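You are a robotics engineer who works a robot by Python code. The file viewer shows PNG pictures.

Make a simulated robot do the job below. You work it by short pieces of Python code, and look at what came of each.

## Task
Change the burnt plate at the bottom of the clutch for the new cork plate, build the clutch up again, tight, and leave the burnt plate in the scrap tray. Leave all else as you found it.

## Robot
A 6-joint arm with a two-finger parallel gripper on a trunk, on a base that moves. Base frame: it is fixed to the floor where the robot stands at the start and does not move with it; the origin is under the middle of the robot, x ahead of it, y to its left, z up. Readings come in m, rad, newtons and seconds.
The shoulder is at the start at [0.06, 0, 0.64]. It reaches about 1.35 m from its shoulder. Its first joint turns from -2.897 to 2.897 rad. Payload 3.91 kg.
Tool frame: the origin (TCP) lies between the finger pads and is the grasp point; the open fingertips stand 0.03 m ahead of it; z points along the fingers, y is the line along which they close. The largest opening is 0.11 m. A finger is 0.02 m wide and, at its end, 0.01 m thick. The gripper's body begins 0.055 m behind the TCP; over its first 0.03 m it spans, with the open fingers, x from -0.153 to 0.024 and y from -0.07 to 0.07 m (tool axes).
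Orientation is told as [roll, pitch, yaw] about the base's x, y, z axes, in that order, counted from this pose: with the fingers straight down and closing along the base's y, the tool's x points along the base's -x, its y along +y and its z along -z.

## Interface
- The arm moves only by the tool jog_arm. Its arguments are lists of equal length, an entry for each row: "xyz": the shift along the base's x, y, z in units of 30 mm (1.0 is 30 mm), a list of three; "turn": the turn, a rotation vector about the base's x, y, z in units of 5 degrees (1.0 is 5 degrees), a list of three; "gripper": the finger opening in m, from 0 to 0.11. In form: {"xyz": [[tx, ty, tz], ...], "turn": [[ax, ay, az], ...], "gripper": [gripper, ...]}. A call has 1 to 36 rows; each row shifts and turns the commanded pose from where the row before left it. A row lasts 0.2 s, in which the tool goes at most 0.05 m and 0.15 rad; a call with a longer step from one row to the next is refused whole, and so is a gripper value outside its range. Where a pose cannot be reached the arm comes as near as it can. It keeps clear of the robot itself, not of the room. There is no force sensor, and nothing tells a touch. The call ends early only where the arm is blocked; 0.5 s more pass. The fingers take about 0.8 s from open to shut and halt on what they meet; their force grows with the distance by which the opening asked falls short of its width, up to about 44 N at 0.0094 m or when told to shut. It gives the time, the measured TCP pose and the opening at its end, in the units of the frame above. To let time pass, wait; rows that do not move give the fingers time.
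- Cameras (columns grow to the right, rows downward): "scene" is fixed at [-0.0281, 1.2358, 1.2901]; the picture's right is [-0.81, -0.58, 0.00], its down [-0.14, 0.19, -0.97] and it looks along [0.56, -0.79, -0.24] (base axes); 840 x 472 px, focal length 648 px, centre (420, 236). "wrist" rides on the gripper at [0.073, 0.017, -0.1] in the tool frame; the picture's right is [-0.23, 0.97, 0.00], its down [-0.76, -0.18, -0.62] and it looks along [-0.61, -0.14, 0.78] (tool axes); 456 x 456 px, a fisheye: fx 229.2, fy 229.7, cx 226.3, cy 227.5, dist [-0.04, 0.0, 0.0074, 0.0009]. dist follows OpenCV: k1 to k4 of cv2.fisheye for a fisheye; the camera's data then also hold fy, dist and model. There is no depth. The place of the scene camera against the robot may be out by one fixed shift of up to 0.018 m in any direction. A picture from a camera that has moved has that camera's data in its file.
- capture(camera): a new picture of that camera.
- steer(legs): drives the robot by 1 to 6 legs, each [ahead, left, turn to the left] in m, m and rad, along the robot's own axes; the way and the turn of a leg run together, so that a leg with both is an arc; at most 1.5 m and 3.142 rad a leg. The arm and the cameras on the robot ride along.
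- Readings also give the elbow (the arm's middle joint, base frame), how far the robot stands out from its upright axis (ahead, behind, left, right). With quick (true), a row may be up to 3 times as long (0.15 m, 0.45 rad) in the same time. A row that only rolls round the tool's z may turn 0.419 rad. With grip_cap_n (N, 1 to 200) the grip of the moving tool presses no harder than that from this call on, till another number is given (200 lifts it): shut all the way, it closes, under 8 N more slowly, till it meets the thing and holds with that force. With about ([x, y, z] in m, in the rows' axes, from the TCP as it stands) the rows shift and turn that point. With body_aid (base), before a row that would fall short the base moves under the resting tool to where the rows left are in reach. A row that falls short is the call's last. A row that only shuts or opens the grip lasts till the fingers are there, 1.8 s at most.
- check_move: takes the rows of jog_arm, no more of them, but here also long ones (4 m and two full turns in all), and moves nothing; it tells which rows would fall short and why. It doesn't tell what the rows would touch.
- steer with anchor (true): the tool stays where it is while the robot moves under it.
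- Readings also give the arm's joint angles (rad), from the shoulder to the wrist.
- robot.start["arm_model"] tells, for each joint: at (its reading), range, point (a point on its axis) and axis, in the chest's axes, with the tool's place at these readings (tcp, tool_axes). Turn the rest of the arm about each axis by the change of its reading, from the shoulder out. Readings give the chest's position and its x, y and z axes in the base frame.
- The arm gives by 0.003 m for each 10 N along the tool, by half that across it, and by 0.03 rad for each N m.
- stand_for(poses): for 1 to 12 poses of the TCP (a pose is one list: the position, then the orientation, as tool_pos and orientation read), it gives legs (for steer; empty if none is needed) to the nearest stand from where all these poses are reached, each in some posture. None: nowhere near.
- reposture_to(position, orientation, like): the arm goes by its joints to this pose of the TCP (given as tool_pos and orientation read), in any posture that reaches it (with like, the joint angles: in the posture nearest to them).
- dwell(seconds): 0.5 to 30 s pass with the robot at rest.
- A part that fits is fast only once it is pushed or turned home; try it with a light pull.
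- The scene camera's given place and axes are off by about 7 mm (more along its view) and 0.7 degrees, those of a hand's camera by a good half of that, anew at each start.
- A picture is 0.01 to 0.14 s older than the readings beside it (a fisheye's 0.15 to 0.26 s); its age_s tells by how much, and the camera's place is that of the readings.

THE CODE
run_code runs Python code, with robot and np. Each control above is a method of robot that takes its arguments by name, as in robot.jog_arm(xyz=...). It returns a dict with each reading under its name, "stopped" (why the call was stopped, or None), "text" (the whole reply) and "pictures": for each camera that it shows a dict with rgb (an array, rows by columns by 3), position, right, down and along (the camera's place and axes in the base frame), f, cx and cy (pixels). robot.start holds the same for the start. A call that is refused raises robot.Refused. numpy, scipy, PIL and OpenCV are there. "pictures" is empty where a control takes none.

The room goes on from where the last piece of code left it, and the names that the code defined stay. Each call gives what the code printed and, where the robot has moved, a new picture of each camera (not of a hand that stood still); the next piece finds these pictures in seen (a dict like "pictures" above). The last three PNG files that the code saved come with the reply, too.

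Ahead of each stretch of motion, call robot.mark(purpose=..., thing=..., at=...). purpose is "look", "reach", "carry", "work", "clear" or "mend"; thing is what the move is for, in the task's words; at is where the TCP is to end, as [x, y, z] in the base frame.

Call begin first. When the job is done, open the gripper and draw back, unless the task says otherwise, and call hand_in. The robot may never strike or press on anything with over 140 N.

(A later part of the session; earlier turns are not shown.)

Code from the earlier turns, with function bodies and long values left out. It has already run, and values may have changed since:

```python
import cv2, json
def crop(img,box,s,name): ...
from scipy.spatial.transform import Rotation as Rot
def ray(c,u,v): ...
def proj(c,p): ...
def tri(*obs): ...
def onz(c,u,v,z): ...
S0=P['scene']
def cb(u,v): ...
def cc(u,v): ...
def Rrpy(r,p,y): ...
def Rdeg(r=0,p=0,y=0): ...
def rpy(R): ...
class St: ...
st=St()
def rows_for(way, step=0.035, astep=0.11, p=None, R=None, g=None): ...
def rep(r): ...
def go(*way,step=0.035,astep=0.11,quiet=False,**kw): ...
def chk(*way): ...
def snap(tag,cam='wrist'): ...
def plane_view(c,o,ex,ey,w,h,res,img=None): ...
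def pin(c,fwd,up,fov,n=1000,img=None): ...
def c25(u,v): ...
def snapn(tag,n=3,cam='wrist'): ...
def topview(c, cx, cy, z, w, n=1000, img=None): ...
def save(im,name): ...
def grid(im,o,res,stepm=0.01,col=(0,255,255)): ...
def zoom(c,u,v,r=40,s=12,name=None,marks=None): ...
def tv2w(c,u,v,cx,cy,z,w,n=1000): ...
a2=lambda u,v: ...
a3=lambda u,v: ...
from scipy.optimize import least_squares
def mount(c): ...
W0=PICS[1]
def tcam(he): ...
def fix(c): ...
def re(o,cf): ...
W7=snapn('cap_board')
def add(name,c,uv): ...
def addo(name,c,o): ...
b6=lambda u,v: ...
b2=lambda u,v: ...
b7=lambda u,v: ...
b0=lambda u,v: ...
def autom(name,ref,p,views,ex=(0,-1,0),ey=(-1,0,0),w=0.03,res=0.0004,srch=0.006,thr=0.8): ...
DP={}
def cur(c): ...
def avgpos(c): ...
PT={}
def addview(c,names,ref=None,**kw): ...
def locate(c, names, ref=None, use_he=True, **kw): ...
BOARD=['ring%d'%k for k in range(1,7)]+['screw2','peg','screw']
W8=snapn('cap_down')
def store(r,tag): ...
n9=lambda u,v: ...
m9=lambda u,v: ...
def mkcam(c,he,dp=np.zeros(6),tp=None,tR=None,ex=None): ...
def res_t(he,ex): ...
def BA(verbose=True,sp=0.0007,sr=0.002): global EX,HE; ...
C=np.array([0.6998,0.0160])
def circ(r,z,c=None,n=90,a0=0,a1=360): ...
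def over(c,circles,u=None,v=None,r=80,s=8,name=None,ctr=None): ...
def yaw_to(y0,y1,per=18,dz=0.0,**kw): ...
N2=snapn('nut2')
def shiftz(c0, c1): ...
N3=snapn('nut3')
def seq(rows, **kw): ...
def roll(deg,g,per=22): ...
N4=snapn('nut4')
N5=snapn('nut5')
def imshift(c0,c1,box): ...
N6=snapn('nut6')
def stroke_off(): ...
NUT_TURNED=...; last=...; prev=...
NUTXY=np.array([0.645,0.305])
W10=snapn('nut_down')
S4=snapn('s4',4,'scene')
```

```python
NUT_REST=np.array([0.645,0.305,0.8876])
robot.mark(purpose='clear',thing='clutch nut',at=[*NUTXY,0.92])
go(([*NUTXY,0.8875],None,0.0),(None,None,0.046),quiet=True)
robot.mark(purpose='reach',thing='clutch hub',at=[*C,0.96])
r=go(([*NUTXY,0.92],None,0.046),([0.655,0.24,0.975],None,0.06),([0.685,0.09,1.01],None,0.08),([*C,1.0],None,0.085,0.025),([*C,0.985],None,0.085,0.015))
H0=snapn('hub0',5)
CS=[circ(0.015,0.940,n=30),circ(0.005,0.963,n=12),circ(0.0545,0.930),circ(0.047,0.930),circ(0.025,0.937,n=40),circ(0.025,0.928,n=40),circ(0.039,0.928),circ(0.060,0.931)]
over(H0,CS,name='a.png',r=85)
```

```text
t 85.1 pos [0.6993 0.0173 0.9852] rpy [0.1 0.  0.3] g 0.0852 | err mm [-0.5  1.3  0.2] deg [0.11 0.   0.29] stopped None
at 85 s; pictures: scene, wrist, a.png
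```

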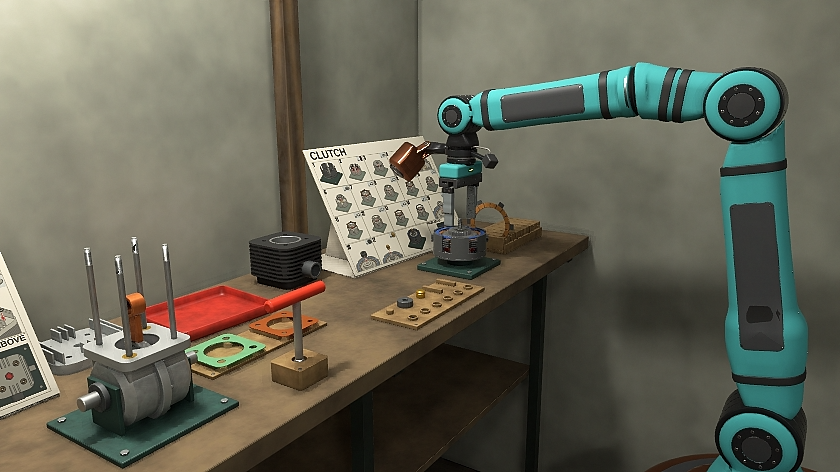

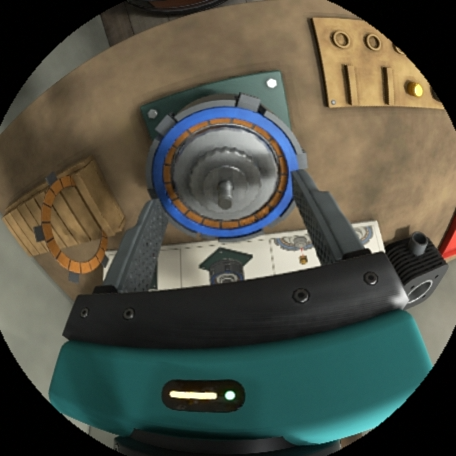

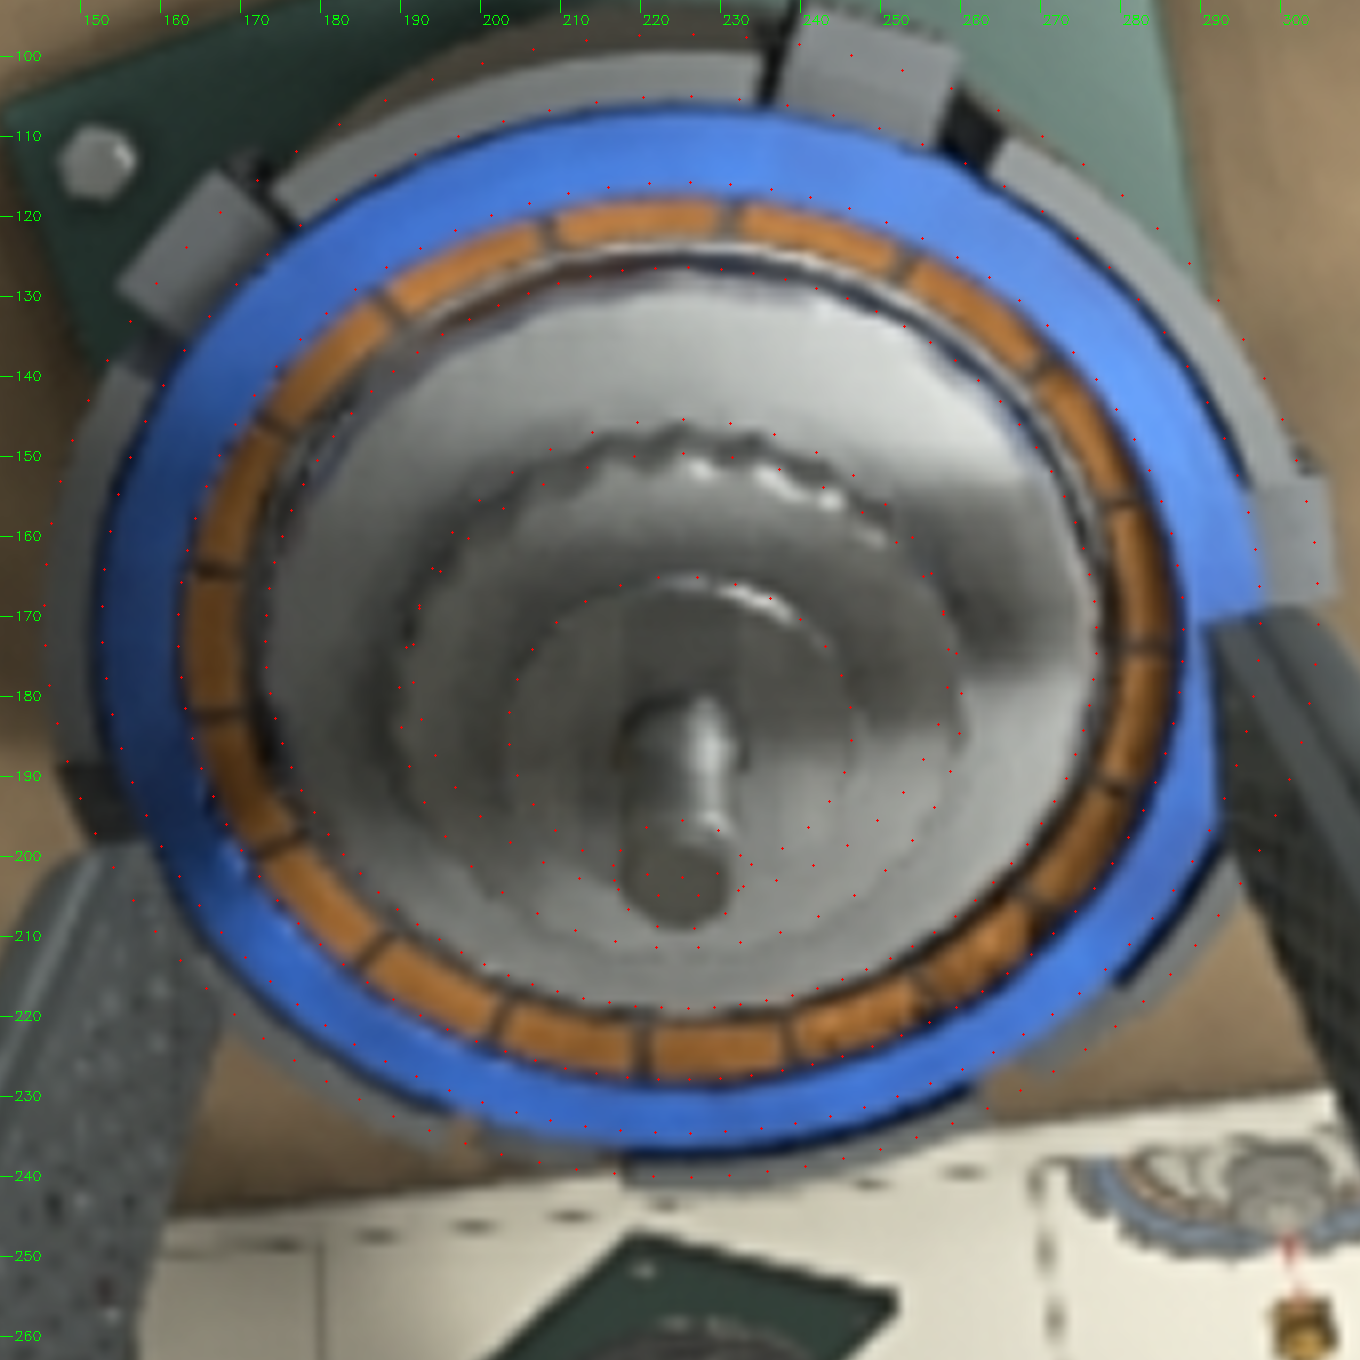

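```python
r=go(([*C,0.972],None,0.064,0.007),([*C,0.9605],None,0.064,0.006),quiet=True)
r=go((None,None,0.0),grip_cap_n=30)
H1=snapn('hub1')
robot.mark(purpose='carry',thing='clutch hub',at=[*C,0.965])
r=go(([*C,0.965],None,None,0.003))
H2=snapn('hub2')
save(np.hstack([zoom(H1,228,190,72,5),zoom(H2,228,190,72,5)]),'a.png')
```

```text
t 87.6 pos [0.6998 0.0189 0.9622] rpy [0.2 0.1 0.2] g 0.0516 | err mm [0.  2.9 1.7] deg [0.17 0.11 0.17] stopped None
t 88.5 pos [0.6985 0.0175 0.9646] rpy [0.2 0.1 0.2] g 0.0516 | err mm [-1.3  1.5 -0.4] deg [0.17 0.11 0.17] stopped None
at 88 s; pictures: scene, wrist, a.png
```

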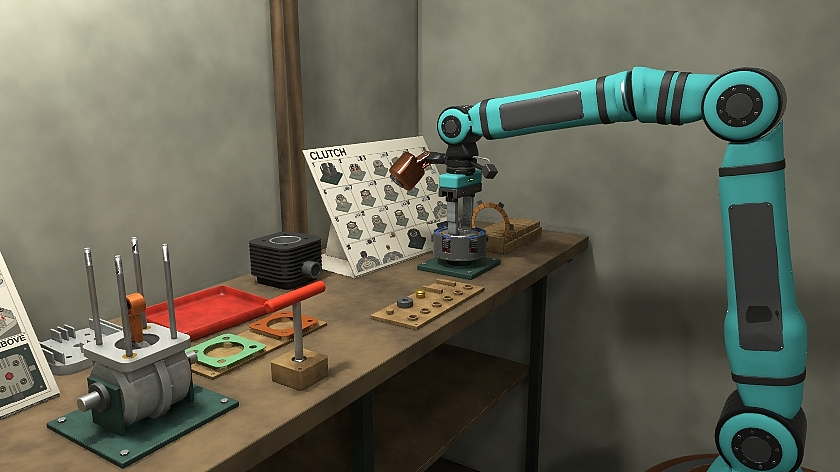

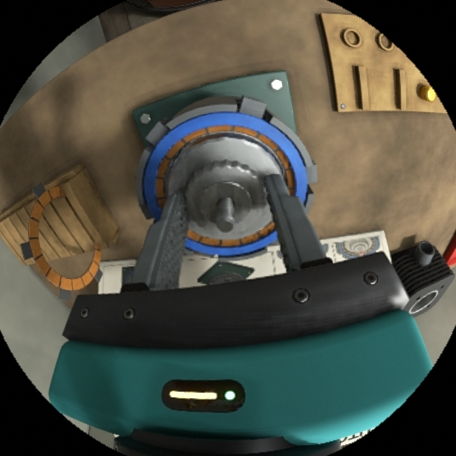

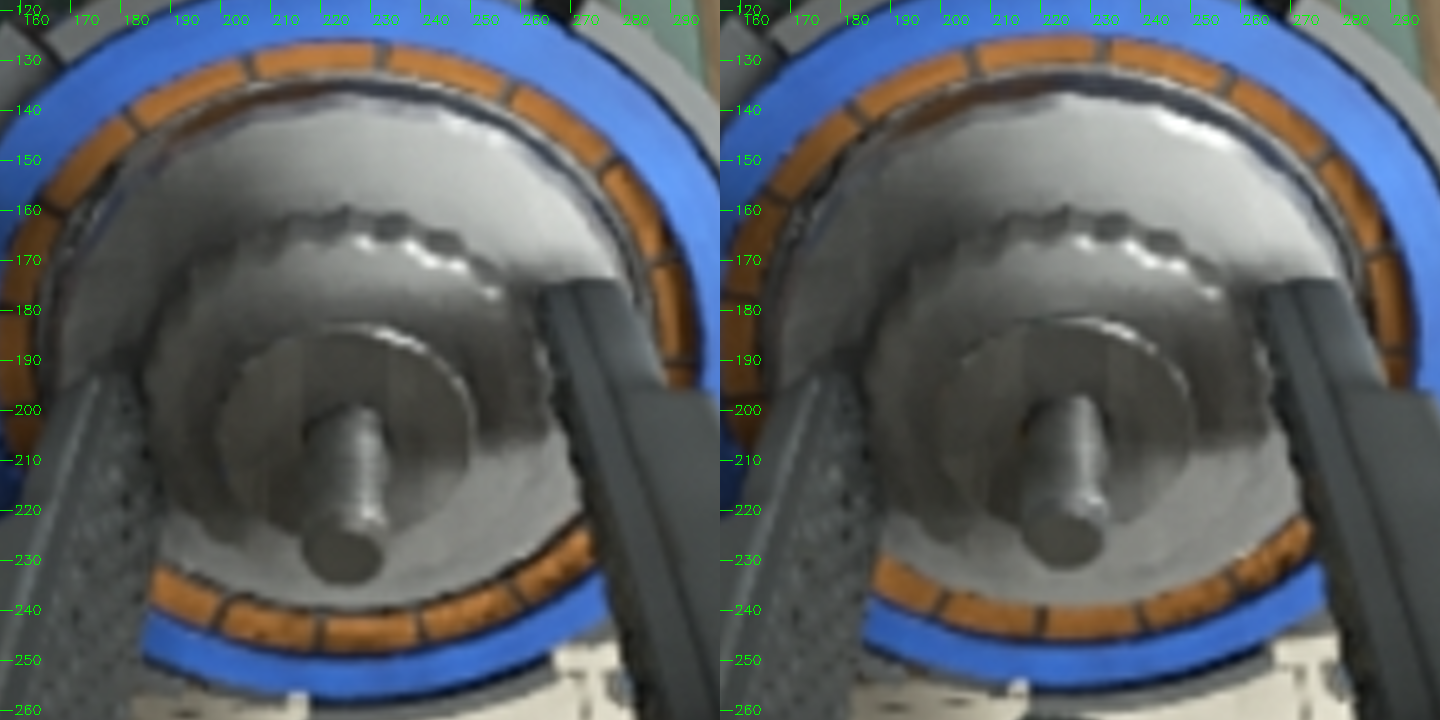

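```python
r=go(([*C,0.969],None,None,0.002))
H3=snapn('hub3')
save(np.hstack([zoom(H2,228,190,72,5),zoom(H3,228,190,72,5)]),'a.png')
S5=snapn('s5',4,'scene');zoom(S5,460,235,32,18,'b.png')
```

```text
t 89.2 pos [0.6997 0.019  0.9695] rpy [0.2 0.1 0.2] g 0.0516 | err mm [-0.1  3.   0.5] deg [0.17 0.11 0.17] stopped None
at 89 s; pictures: scene, wrist, a.png, b.png
```

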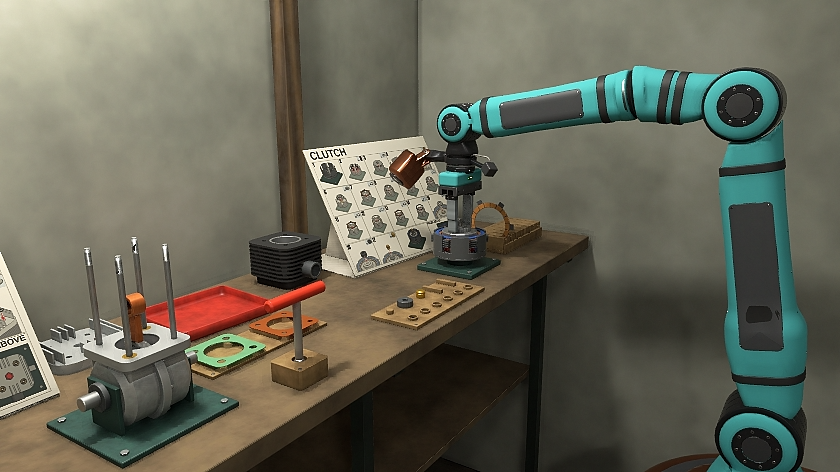

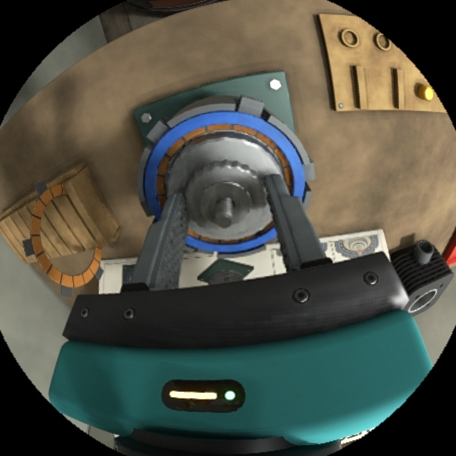

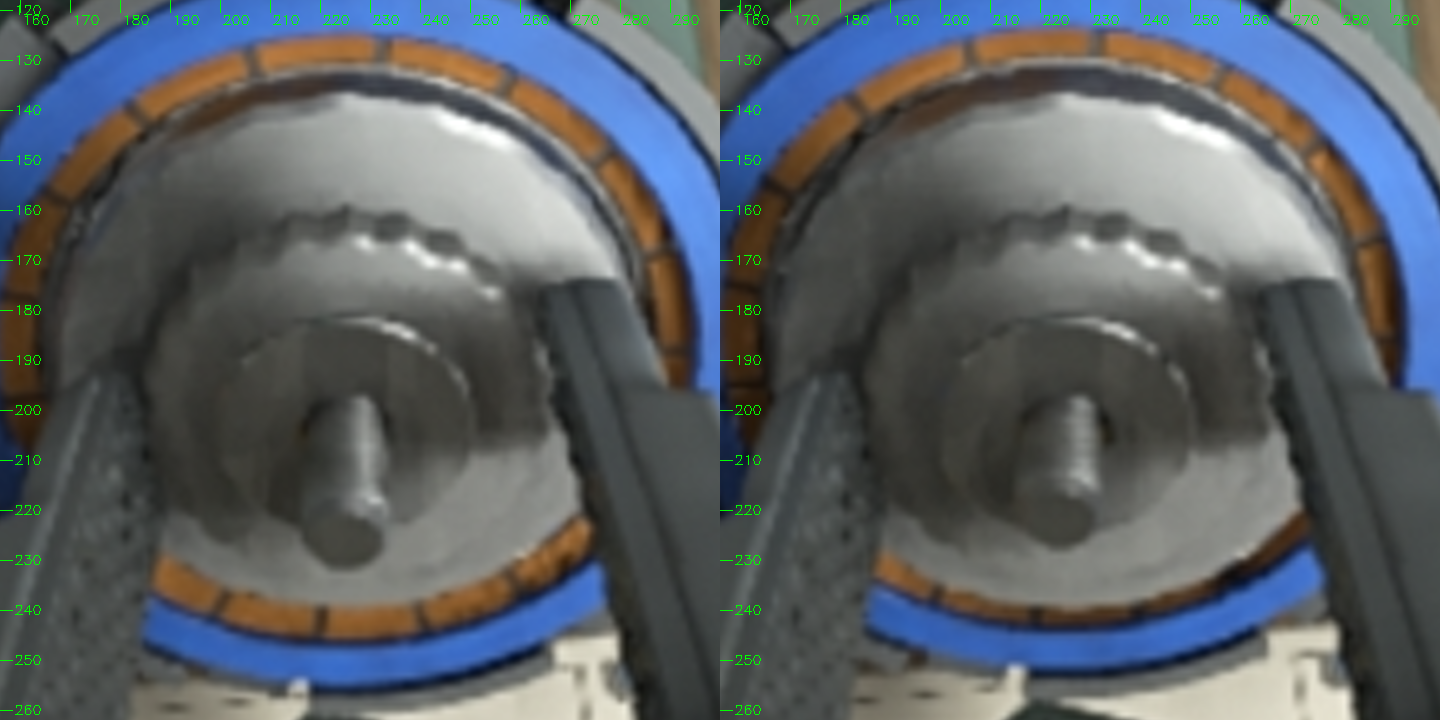

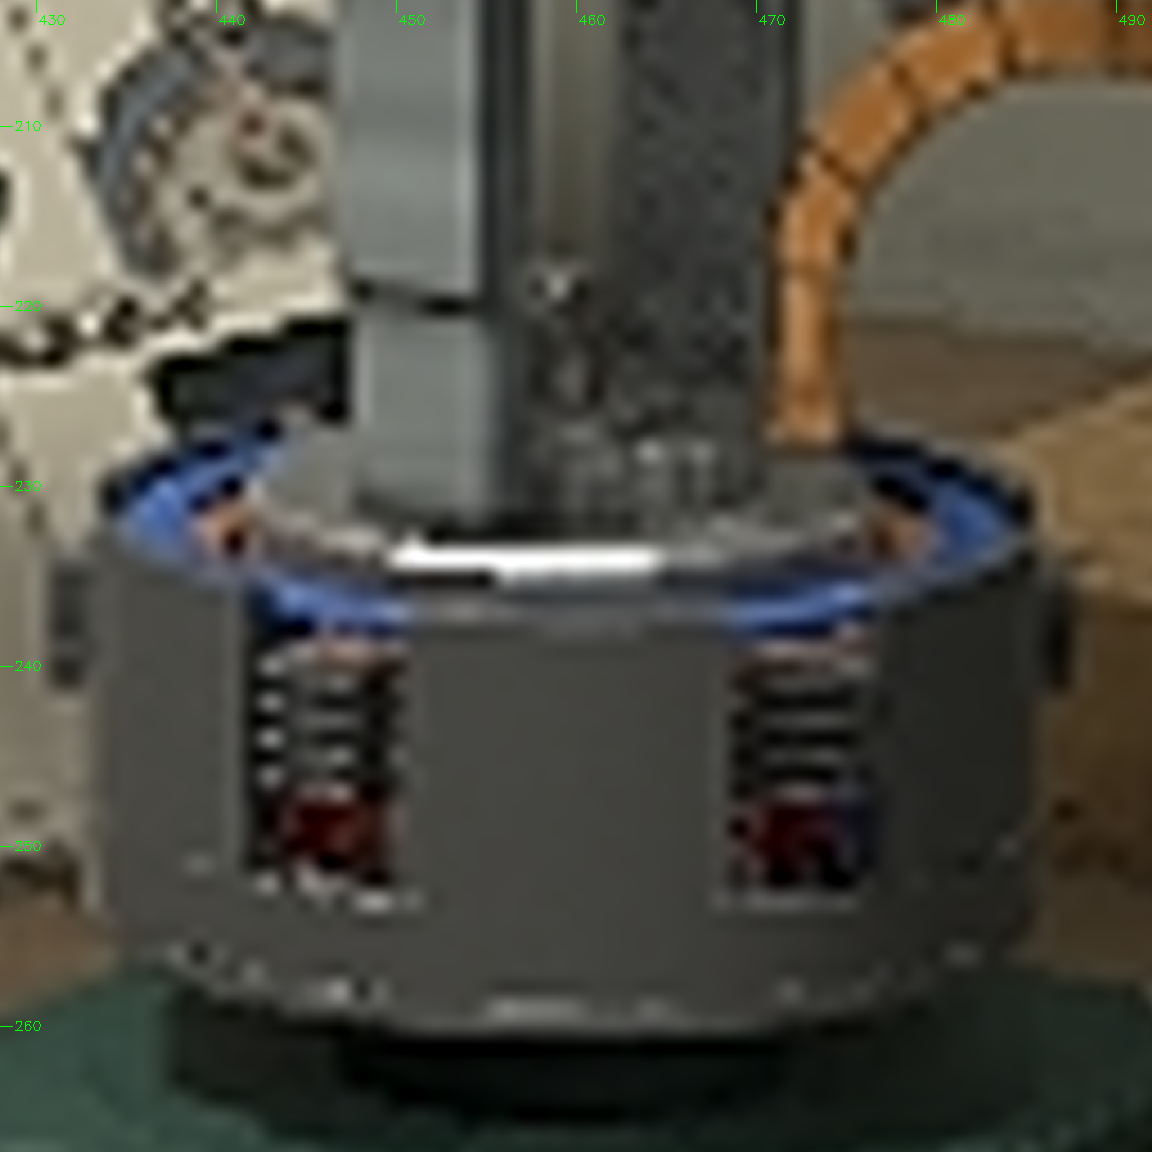

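```python
sb=lambda u,v:(417+u/13,190+v/13)   # S1 zoom b.png
SP=[(PT['boltNL'],cb(657,520)),(PT['boltNR'],cb(803,447)),(PT['boltFL'],cb(382,471)),(PT['ring1'],cb(648,610)),(PT['ring2'],cb(587,643)),(PT['ring3'],cb(525,677)),(PT['ring4'],cb(461,714)),(PT['ring5'],cb(389,752)),(PT['ring6'],cb(316,793)),(PT['peg']+[0,0,0.001],cb(180,753)),(PT['cap'],(459.4,215.3)),(np.array([0.5735,0.1286,0.8565]),cb(748,618))]
def scam(x):
    d=dict(S0);Rc=Rot.from_rotvec(x[3:6]).as_matrix()@np.stack([S0['right'],S0['down'],S0['along']],1)
    d['position']=S0['position']+x[:3];d['right'],d['down'],d['along']=Rc.T;d['cam']='scene';return d
s=least_squares(lambda x:np.concatenate([((proj(scam(x),[p for p,_ in SP])-[u for _,u in SP])/0.3).ravel(),x[:3]/0.012,x[3:]/0.01]),np.zeros(6),x_scale=0.001)
print(s.x.round(4),s.fun.round(1));SX=s.x;SC=scam(SX)
def sc(c):
    d=dict(SC);d['rgb']=c['rgb'];return d
def ony(c,u,v,y):
    o,d=ray(c,u,v);return (o+d*(y-o[1])/d[1]).round(4)
print('copper',[ (ony(SC,u,v,0.305)-[0.645,0.305,0.8876]).round(3) for u,v in [(319,233),(343,254),(336,210),(365,232)]])
print('table edge',onz(SC,589,236,0.85),onz(SC,238,471,0.85))
print('poster bottom',onz(SC,354.5,277.5,0.85), tri((SC,303,150),(cur(W0),*cc(1053,850))))
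print('tray',[onz(SC,u,v,0.868) for u,v in [(222,284),(273,304),(190,337),(136,312)]])
print('cyl',onz(SC,290,291,0.85),onz(SC,322,278,0.85),onz(SC,252,279,0.85))
print('wrench',onz(SC,300,390,0.85),onz(SC,328,376,0.85),onz(SC,272,381,0.85))
save(topview(sc(S0),0.8,0.25,0.852,1.4,1400),'a.png')
save(pin(cur(H3),[0.08,-0.2,-0.15],[0,0,1],70,1100),'b.png')
```

```text
[ 0.0129  0.0043 -0.0191 -0.0026  0.0075 -0.0252] [-0.5  0.8 -0.1 -1.8  0.7  0.4 -0.1  0.8  0.8 -0.4 -0.4  1.7 -0.4  0.7
  0.9  0.9 -0.4 -0.2 -0.8 -1.4  0.9  1.2 -0.5 -2.6  1.1  0.4 -1.6 -0.3
  0.8 -2.5]
copper [array([0.211, 0.   , 0.076]), array([0.149, 0.   , 0.042]), array([0.165, 0.   , 0.128]), array([0.093, 0.   , 0.095])]
table edge [ 0.5594 -0.4425  0.85  ] [0.4972 0.8302 0.85  ]
poster bottom [0.8405 0.216  0.85  ] (array([0.9914, 0.2033, 1.1143]), [0.0032, 0.0032])
tray [array([0.9899, 0.444 , 0.868 ]), array([0.8226, 0.4674, 0.868 ]), array([0.8167, 0.6496, 0.868 ]), array([0.9864, 0.6328, 0.868 ])]
cyl [0.8885 0.3598 0.85  ] [0.8947 0.2588 0.85  ] [1.0105 0.3495 0.85  ]
wrench [0.5745 0.6548 0.85  ] [0.5717 0.6007 0.85  ] [0.626  0.6577 0.85  ]
at 89 s; pictures: a.png, b.png
```

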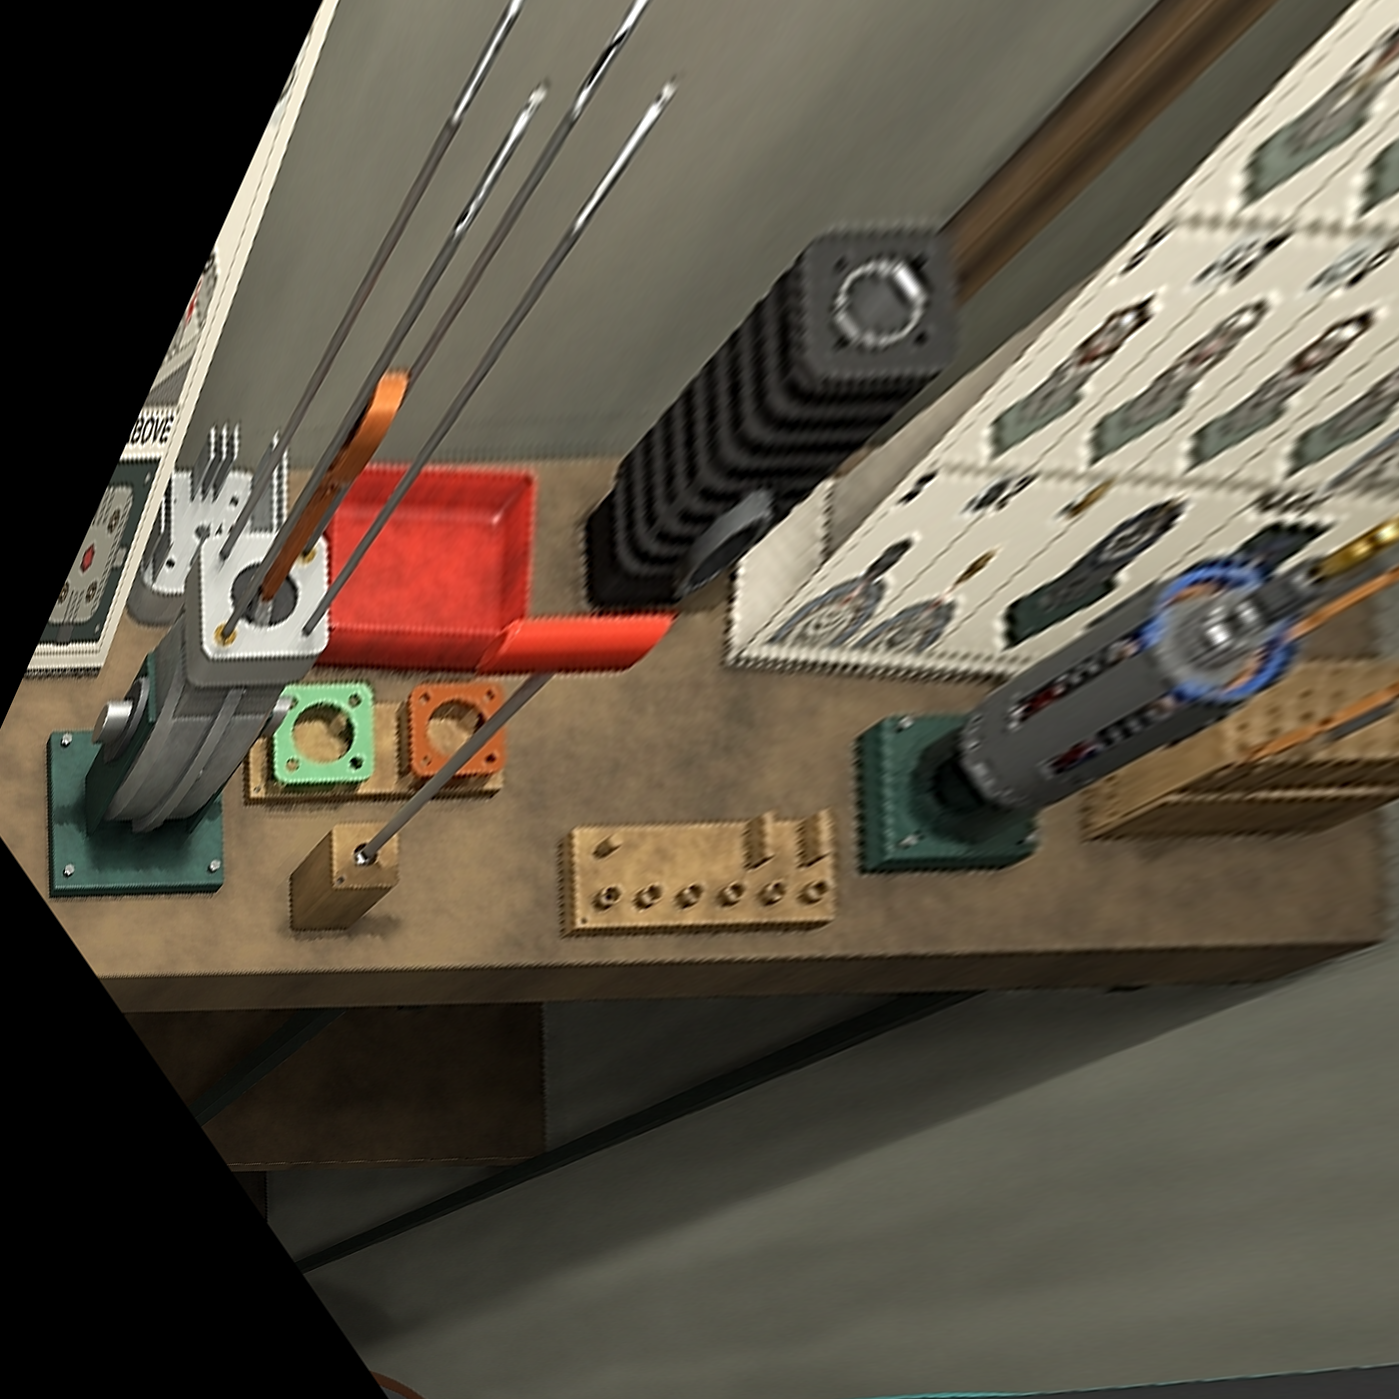

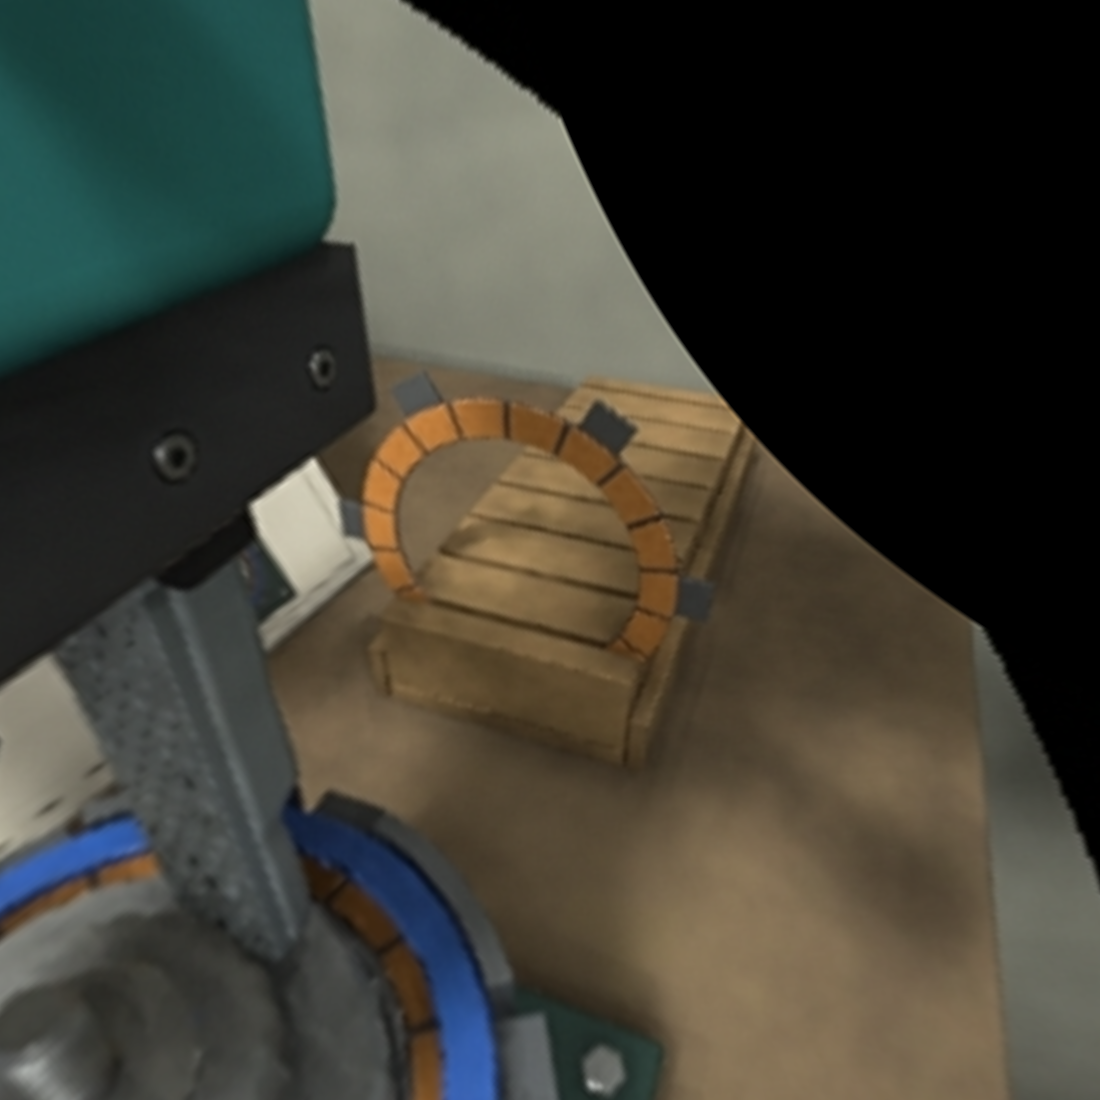

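```python
HUBXY=np.array([0.716,0.140])
robot.mark(purpose='carry',thing='clutch hub',at=[*HUBXY,0.90])
r=go(([*C,0.985],None,None,0.006),([*C,1.035],None,None,0.0125))
H4=snapn('hub4');S6=snapn('s6',4,'scene')
zoom(S6,460,220,45,13,'a.png');zoom(H4,228,170,90,6,'b.png')
```

```text
t 91.1 pos [0.6981 0.0185 1.0367] rpy [0.2 0.1 0.2] g 0.0516 | err mm [-1.7  2.5  1.7] deg [0.17 0.11 0.17] stopped None
at 91 s; pictures: scene, wrist, a.png, b.png
```

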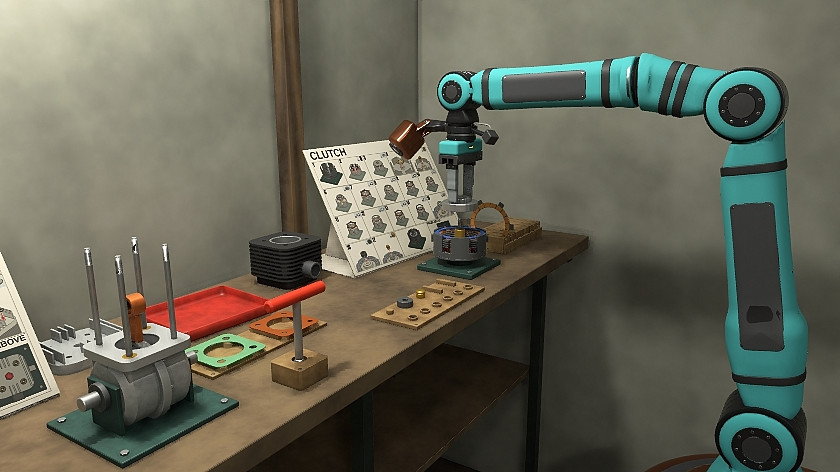

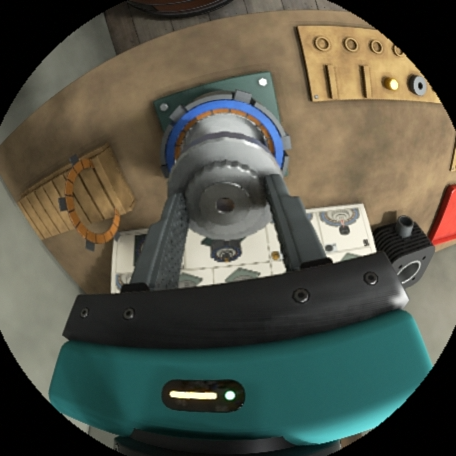

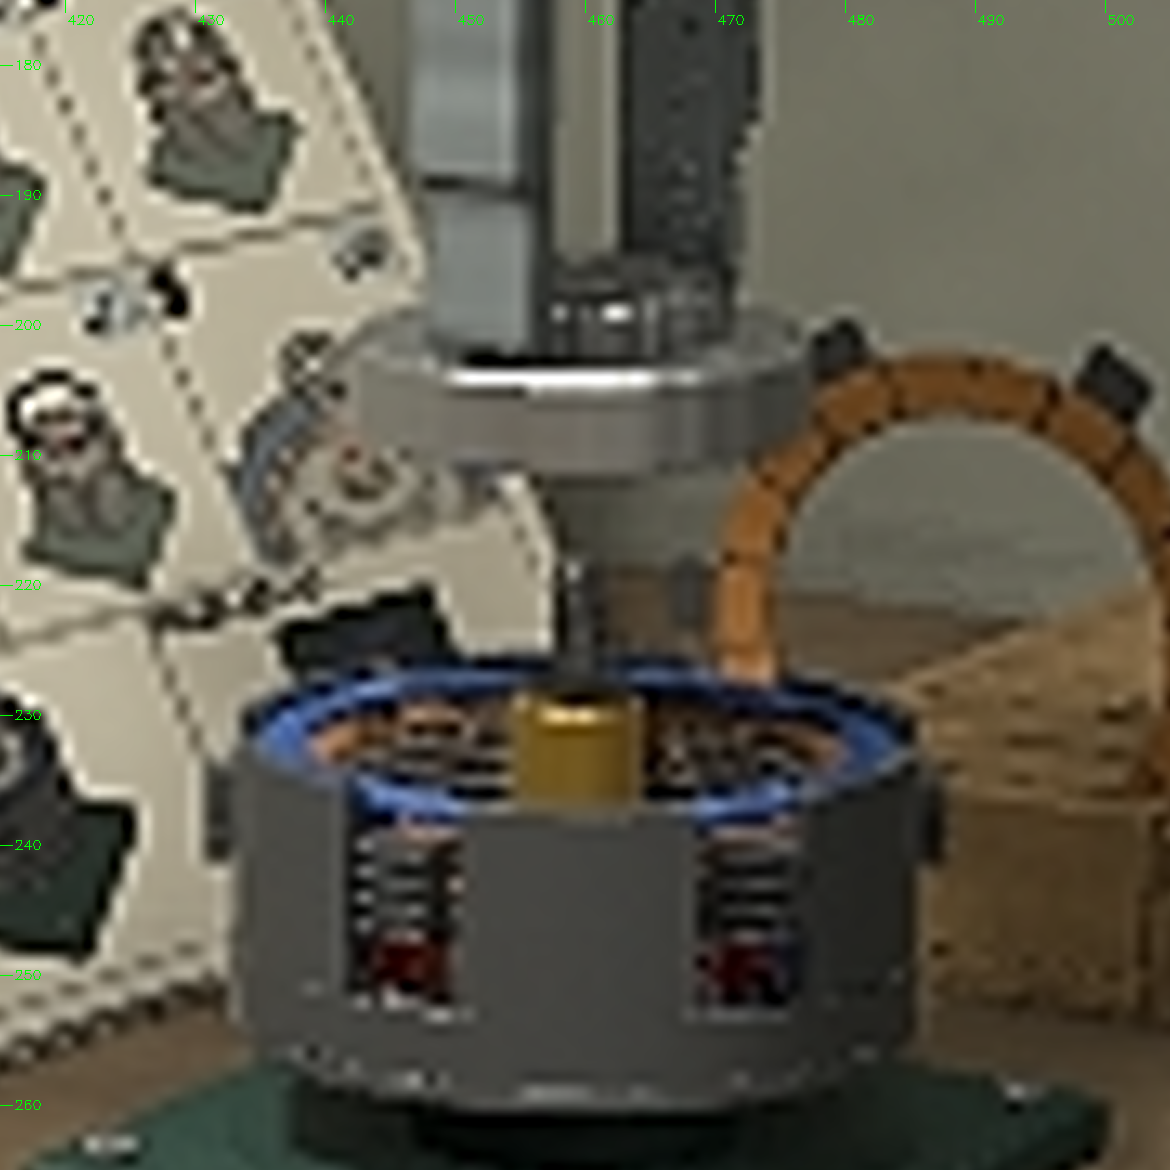

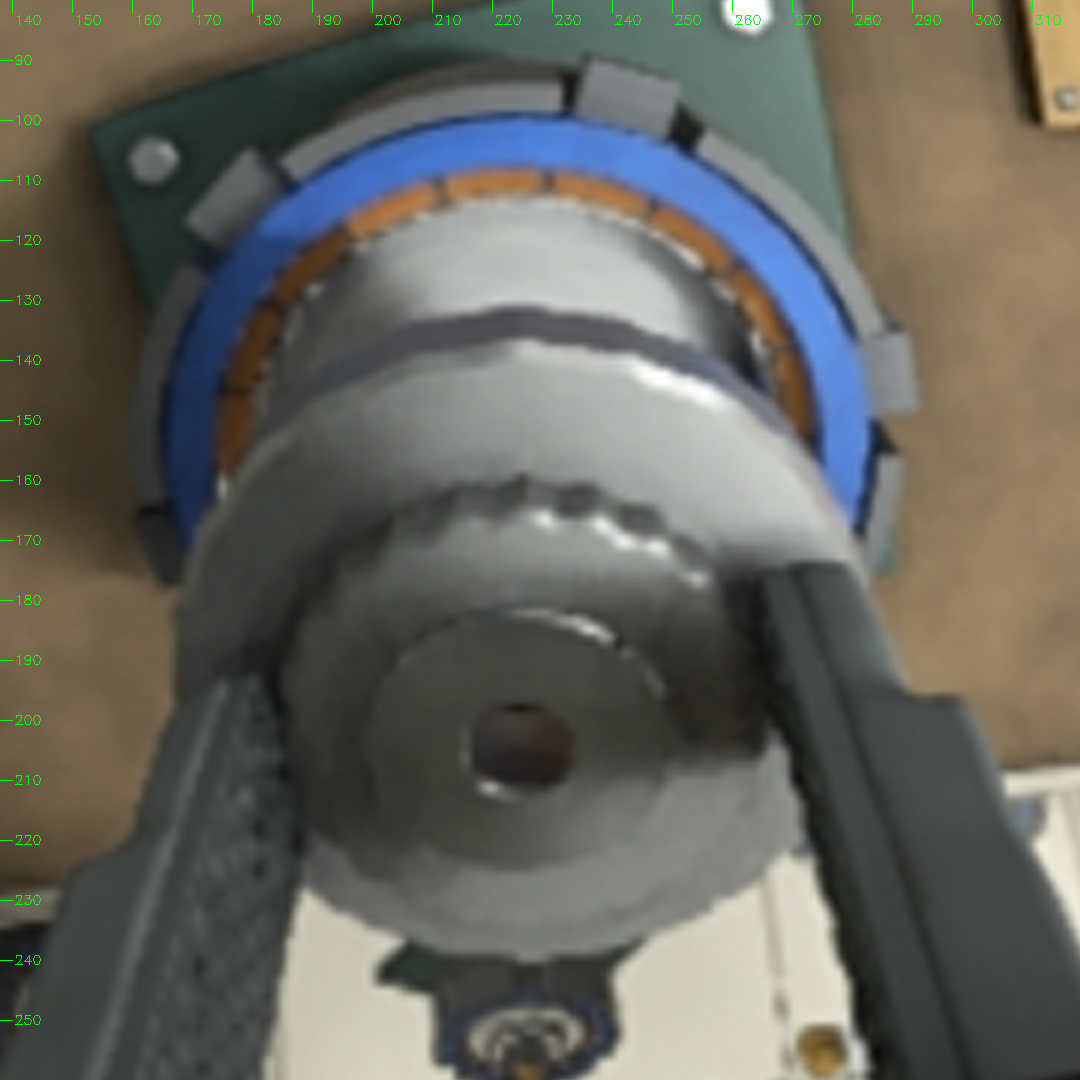

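```python
HUBXY=np.array([0.722,0.142])
r=go(([0.712,0.09,1.03],Rdeg(0,0,30),None,0.02),([0.721,0.138,0.99],Rdeg(0,0,52),None,0.02),([*HUBXY,0.93],Rdeg(0,0,60),None,0.02),([*HUBXY,0.908],None,None,0.011),([*HUBXY,0.899],None,None,0.0045))
H5=snapn('hub5',4)
locate(H5,['screw','ring1','ring2','ring3','ring4','boltNL','boltFL'],W7)
save(topview(cur(H5),0.70,0.1,0.855,0.4),'a.png')
save(pin(cur(H5),np.array([*C,0.92])-cur(H5)['position'],[0,0,1],75),'b.png')
```

```text
t 94.9 pos [0.7231 0.1453 0.9009] rpy [ 0.2  0.1 60.2] g 0.0516 | err mm [1.1 3.3 1.9] deg [0.01 0.26 0.22] stopped None
located 1 [0.7227 0.1433 0.8994] [ 0. -0.  0.] rms 0.18
at 95 s; pictures: scene, wrist, a.png, b.png
```

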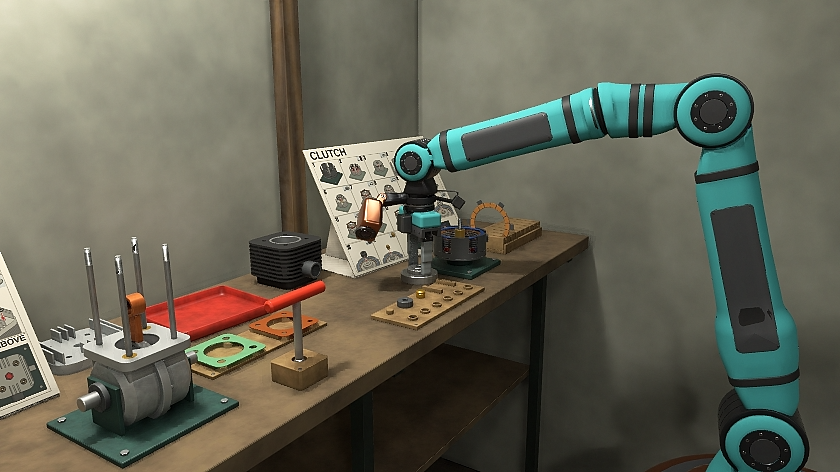

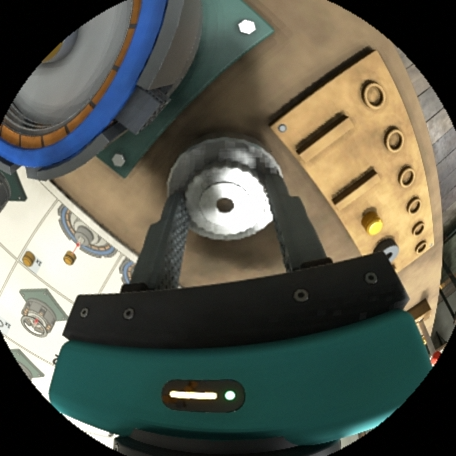

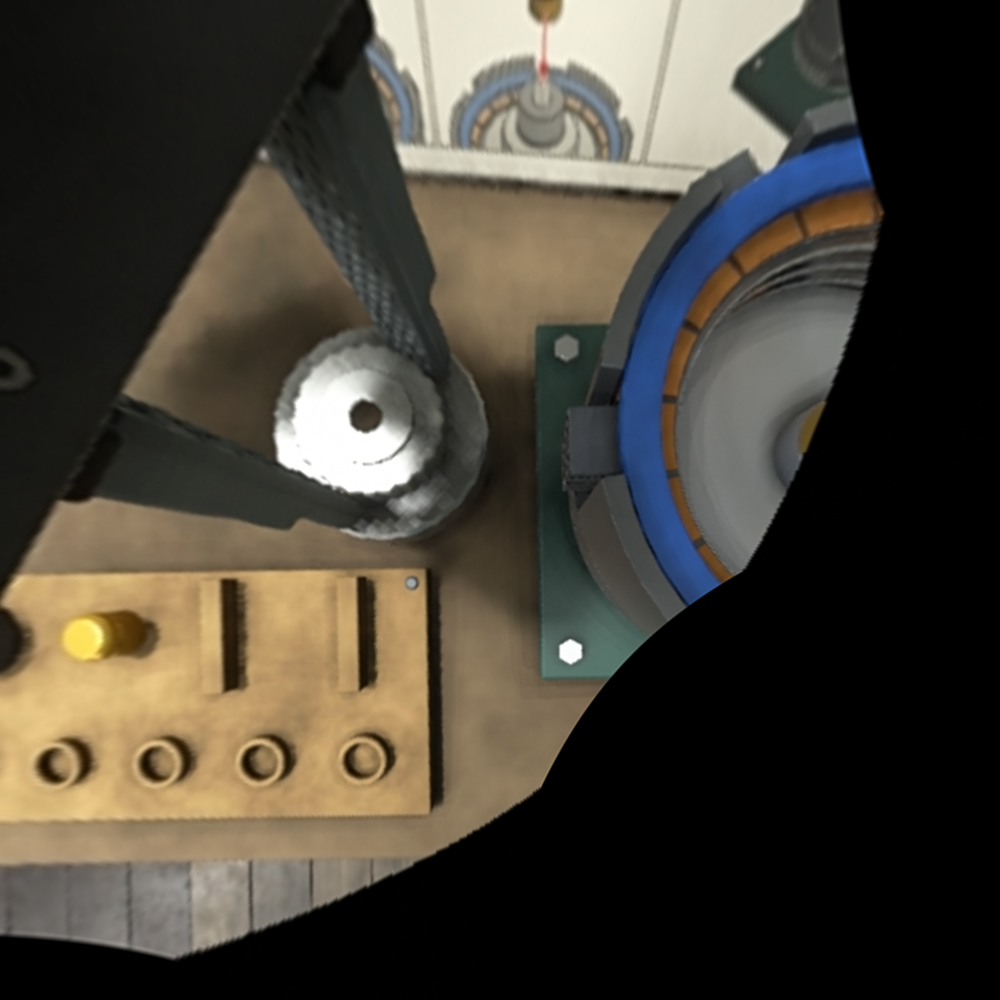

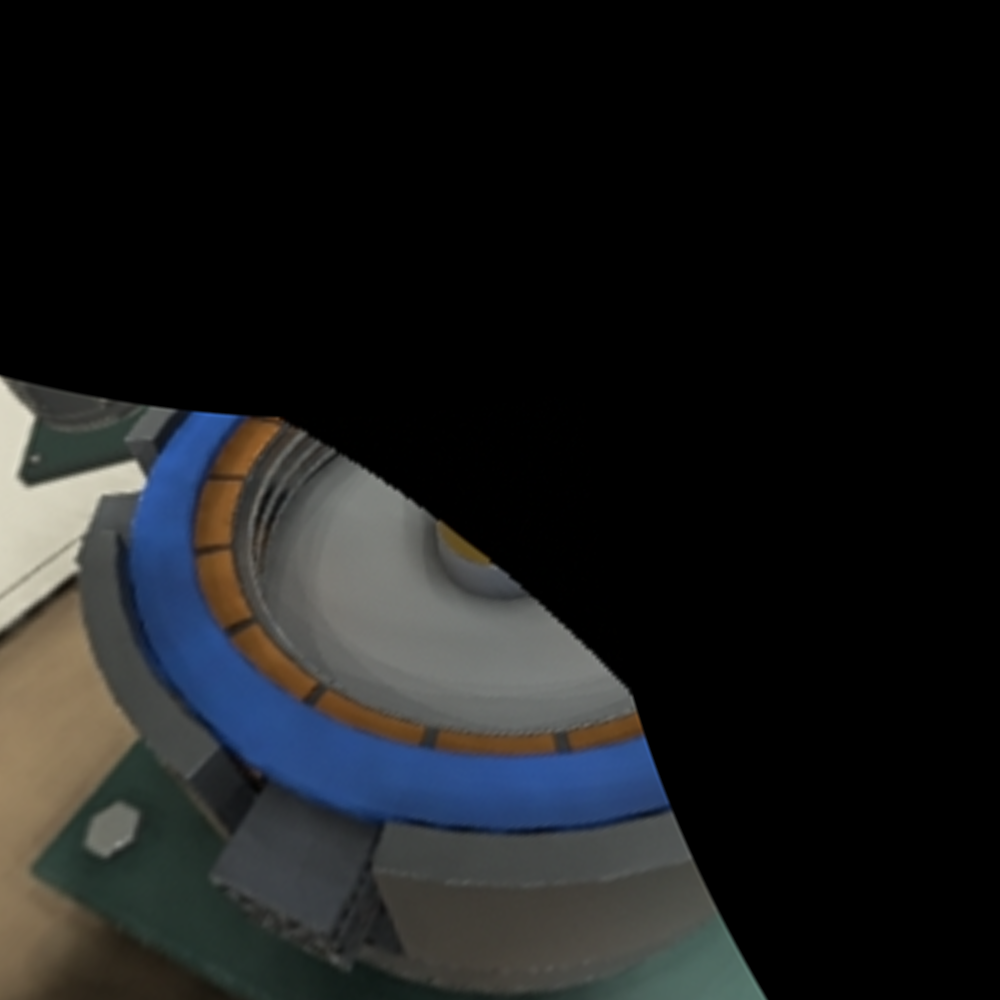

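```python
H5f=cur(H5);h5=lambda u,v: tv2w(H5f,u,v,0.70,0.1,0.855,0.4)
for n,uv in dict(screw=(412,583),ring1=(365,758),ring2=(263,760),ring3=(160,762),ring4=(60,763),boltNL=(570,651),boltFL=(566,348),bcorn=(429,814),bar2=(213,693)).items(): addo(n,H5,h5(*uv))
BA(False);print(DP['hub5']*1000)
HUB_REST=np.array([*HUBXY,0.900])
robot.mark(purpose='clear',thing='clutch hub',at=[*HUBXY,0.93])
go(([*HUBXY,0.8995],None,0.0),(None,None,0.066),quiet=True)
robot.mark(purpose='reach',thing='plate pack of the clutch',at=[*C,0.939])
r=go(([*HUBXY,0.925],None,0.066,0.013),([0.718,0.125,0.975],None,0.066),([0.708,0.07,1.008],None,0.066),([*C,1.005],None,0.066))
K0=snapn('pack0',6)
CS=[circ(0.0545,0.930),circ(0.047,0.930),circ(0.0425,0.9265),circ(0.0425,0.908),circ(0.011,0.938,n=20)]
over(K0,CS,name='a.png',r=80);over(K0,[],name='b.png',r=45,s=14,ctr=[C[0]+0.012,C[1]+0.02,0.915])
save(topview(cur(K0),*C,0.926,0.15),'c.png')
```

```text
HE [ 0.9  0.   4.1  1.4 -9.4 -2.2] EX [ 1.1 -1.5 -0.2  1.  -1.3] sd [0.7 0.4 1.4 1.7 2.6 1.8 3.8 2.4 0.2 0.3 1.4] rms 0.64
[0.18254615 0.66957666 1.72576476 0.42828179 0.8432458  0.81323423]
t 97.8 pos [0.6998 0.0183 1.0057] rpy [ 0.3  0.  60.2] g 0.0669 | err mm [0.  2.3 0.7] deg [0.14 0.25 0.22] stopped None
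at 98 s; pictures: scene, wrist, a.png, b.png, c.png
```

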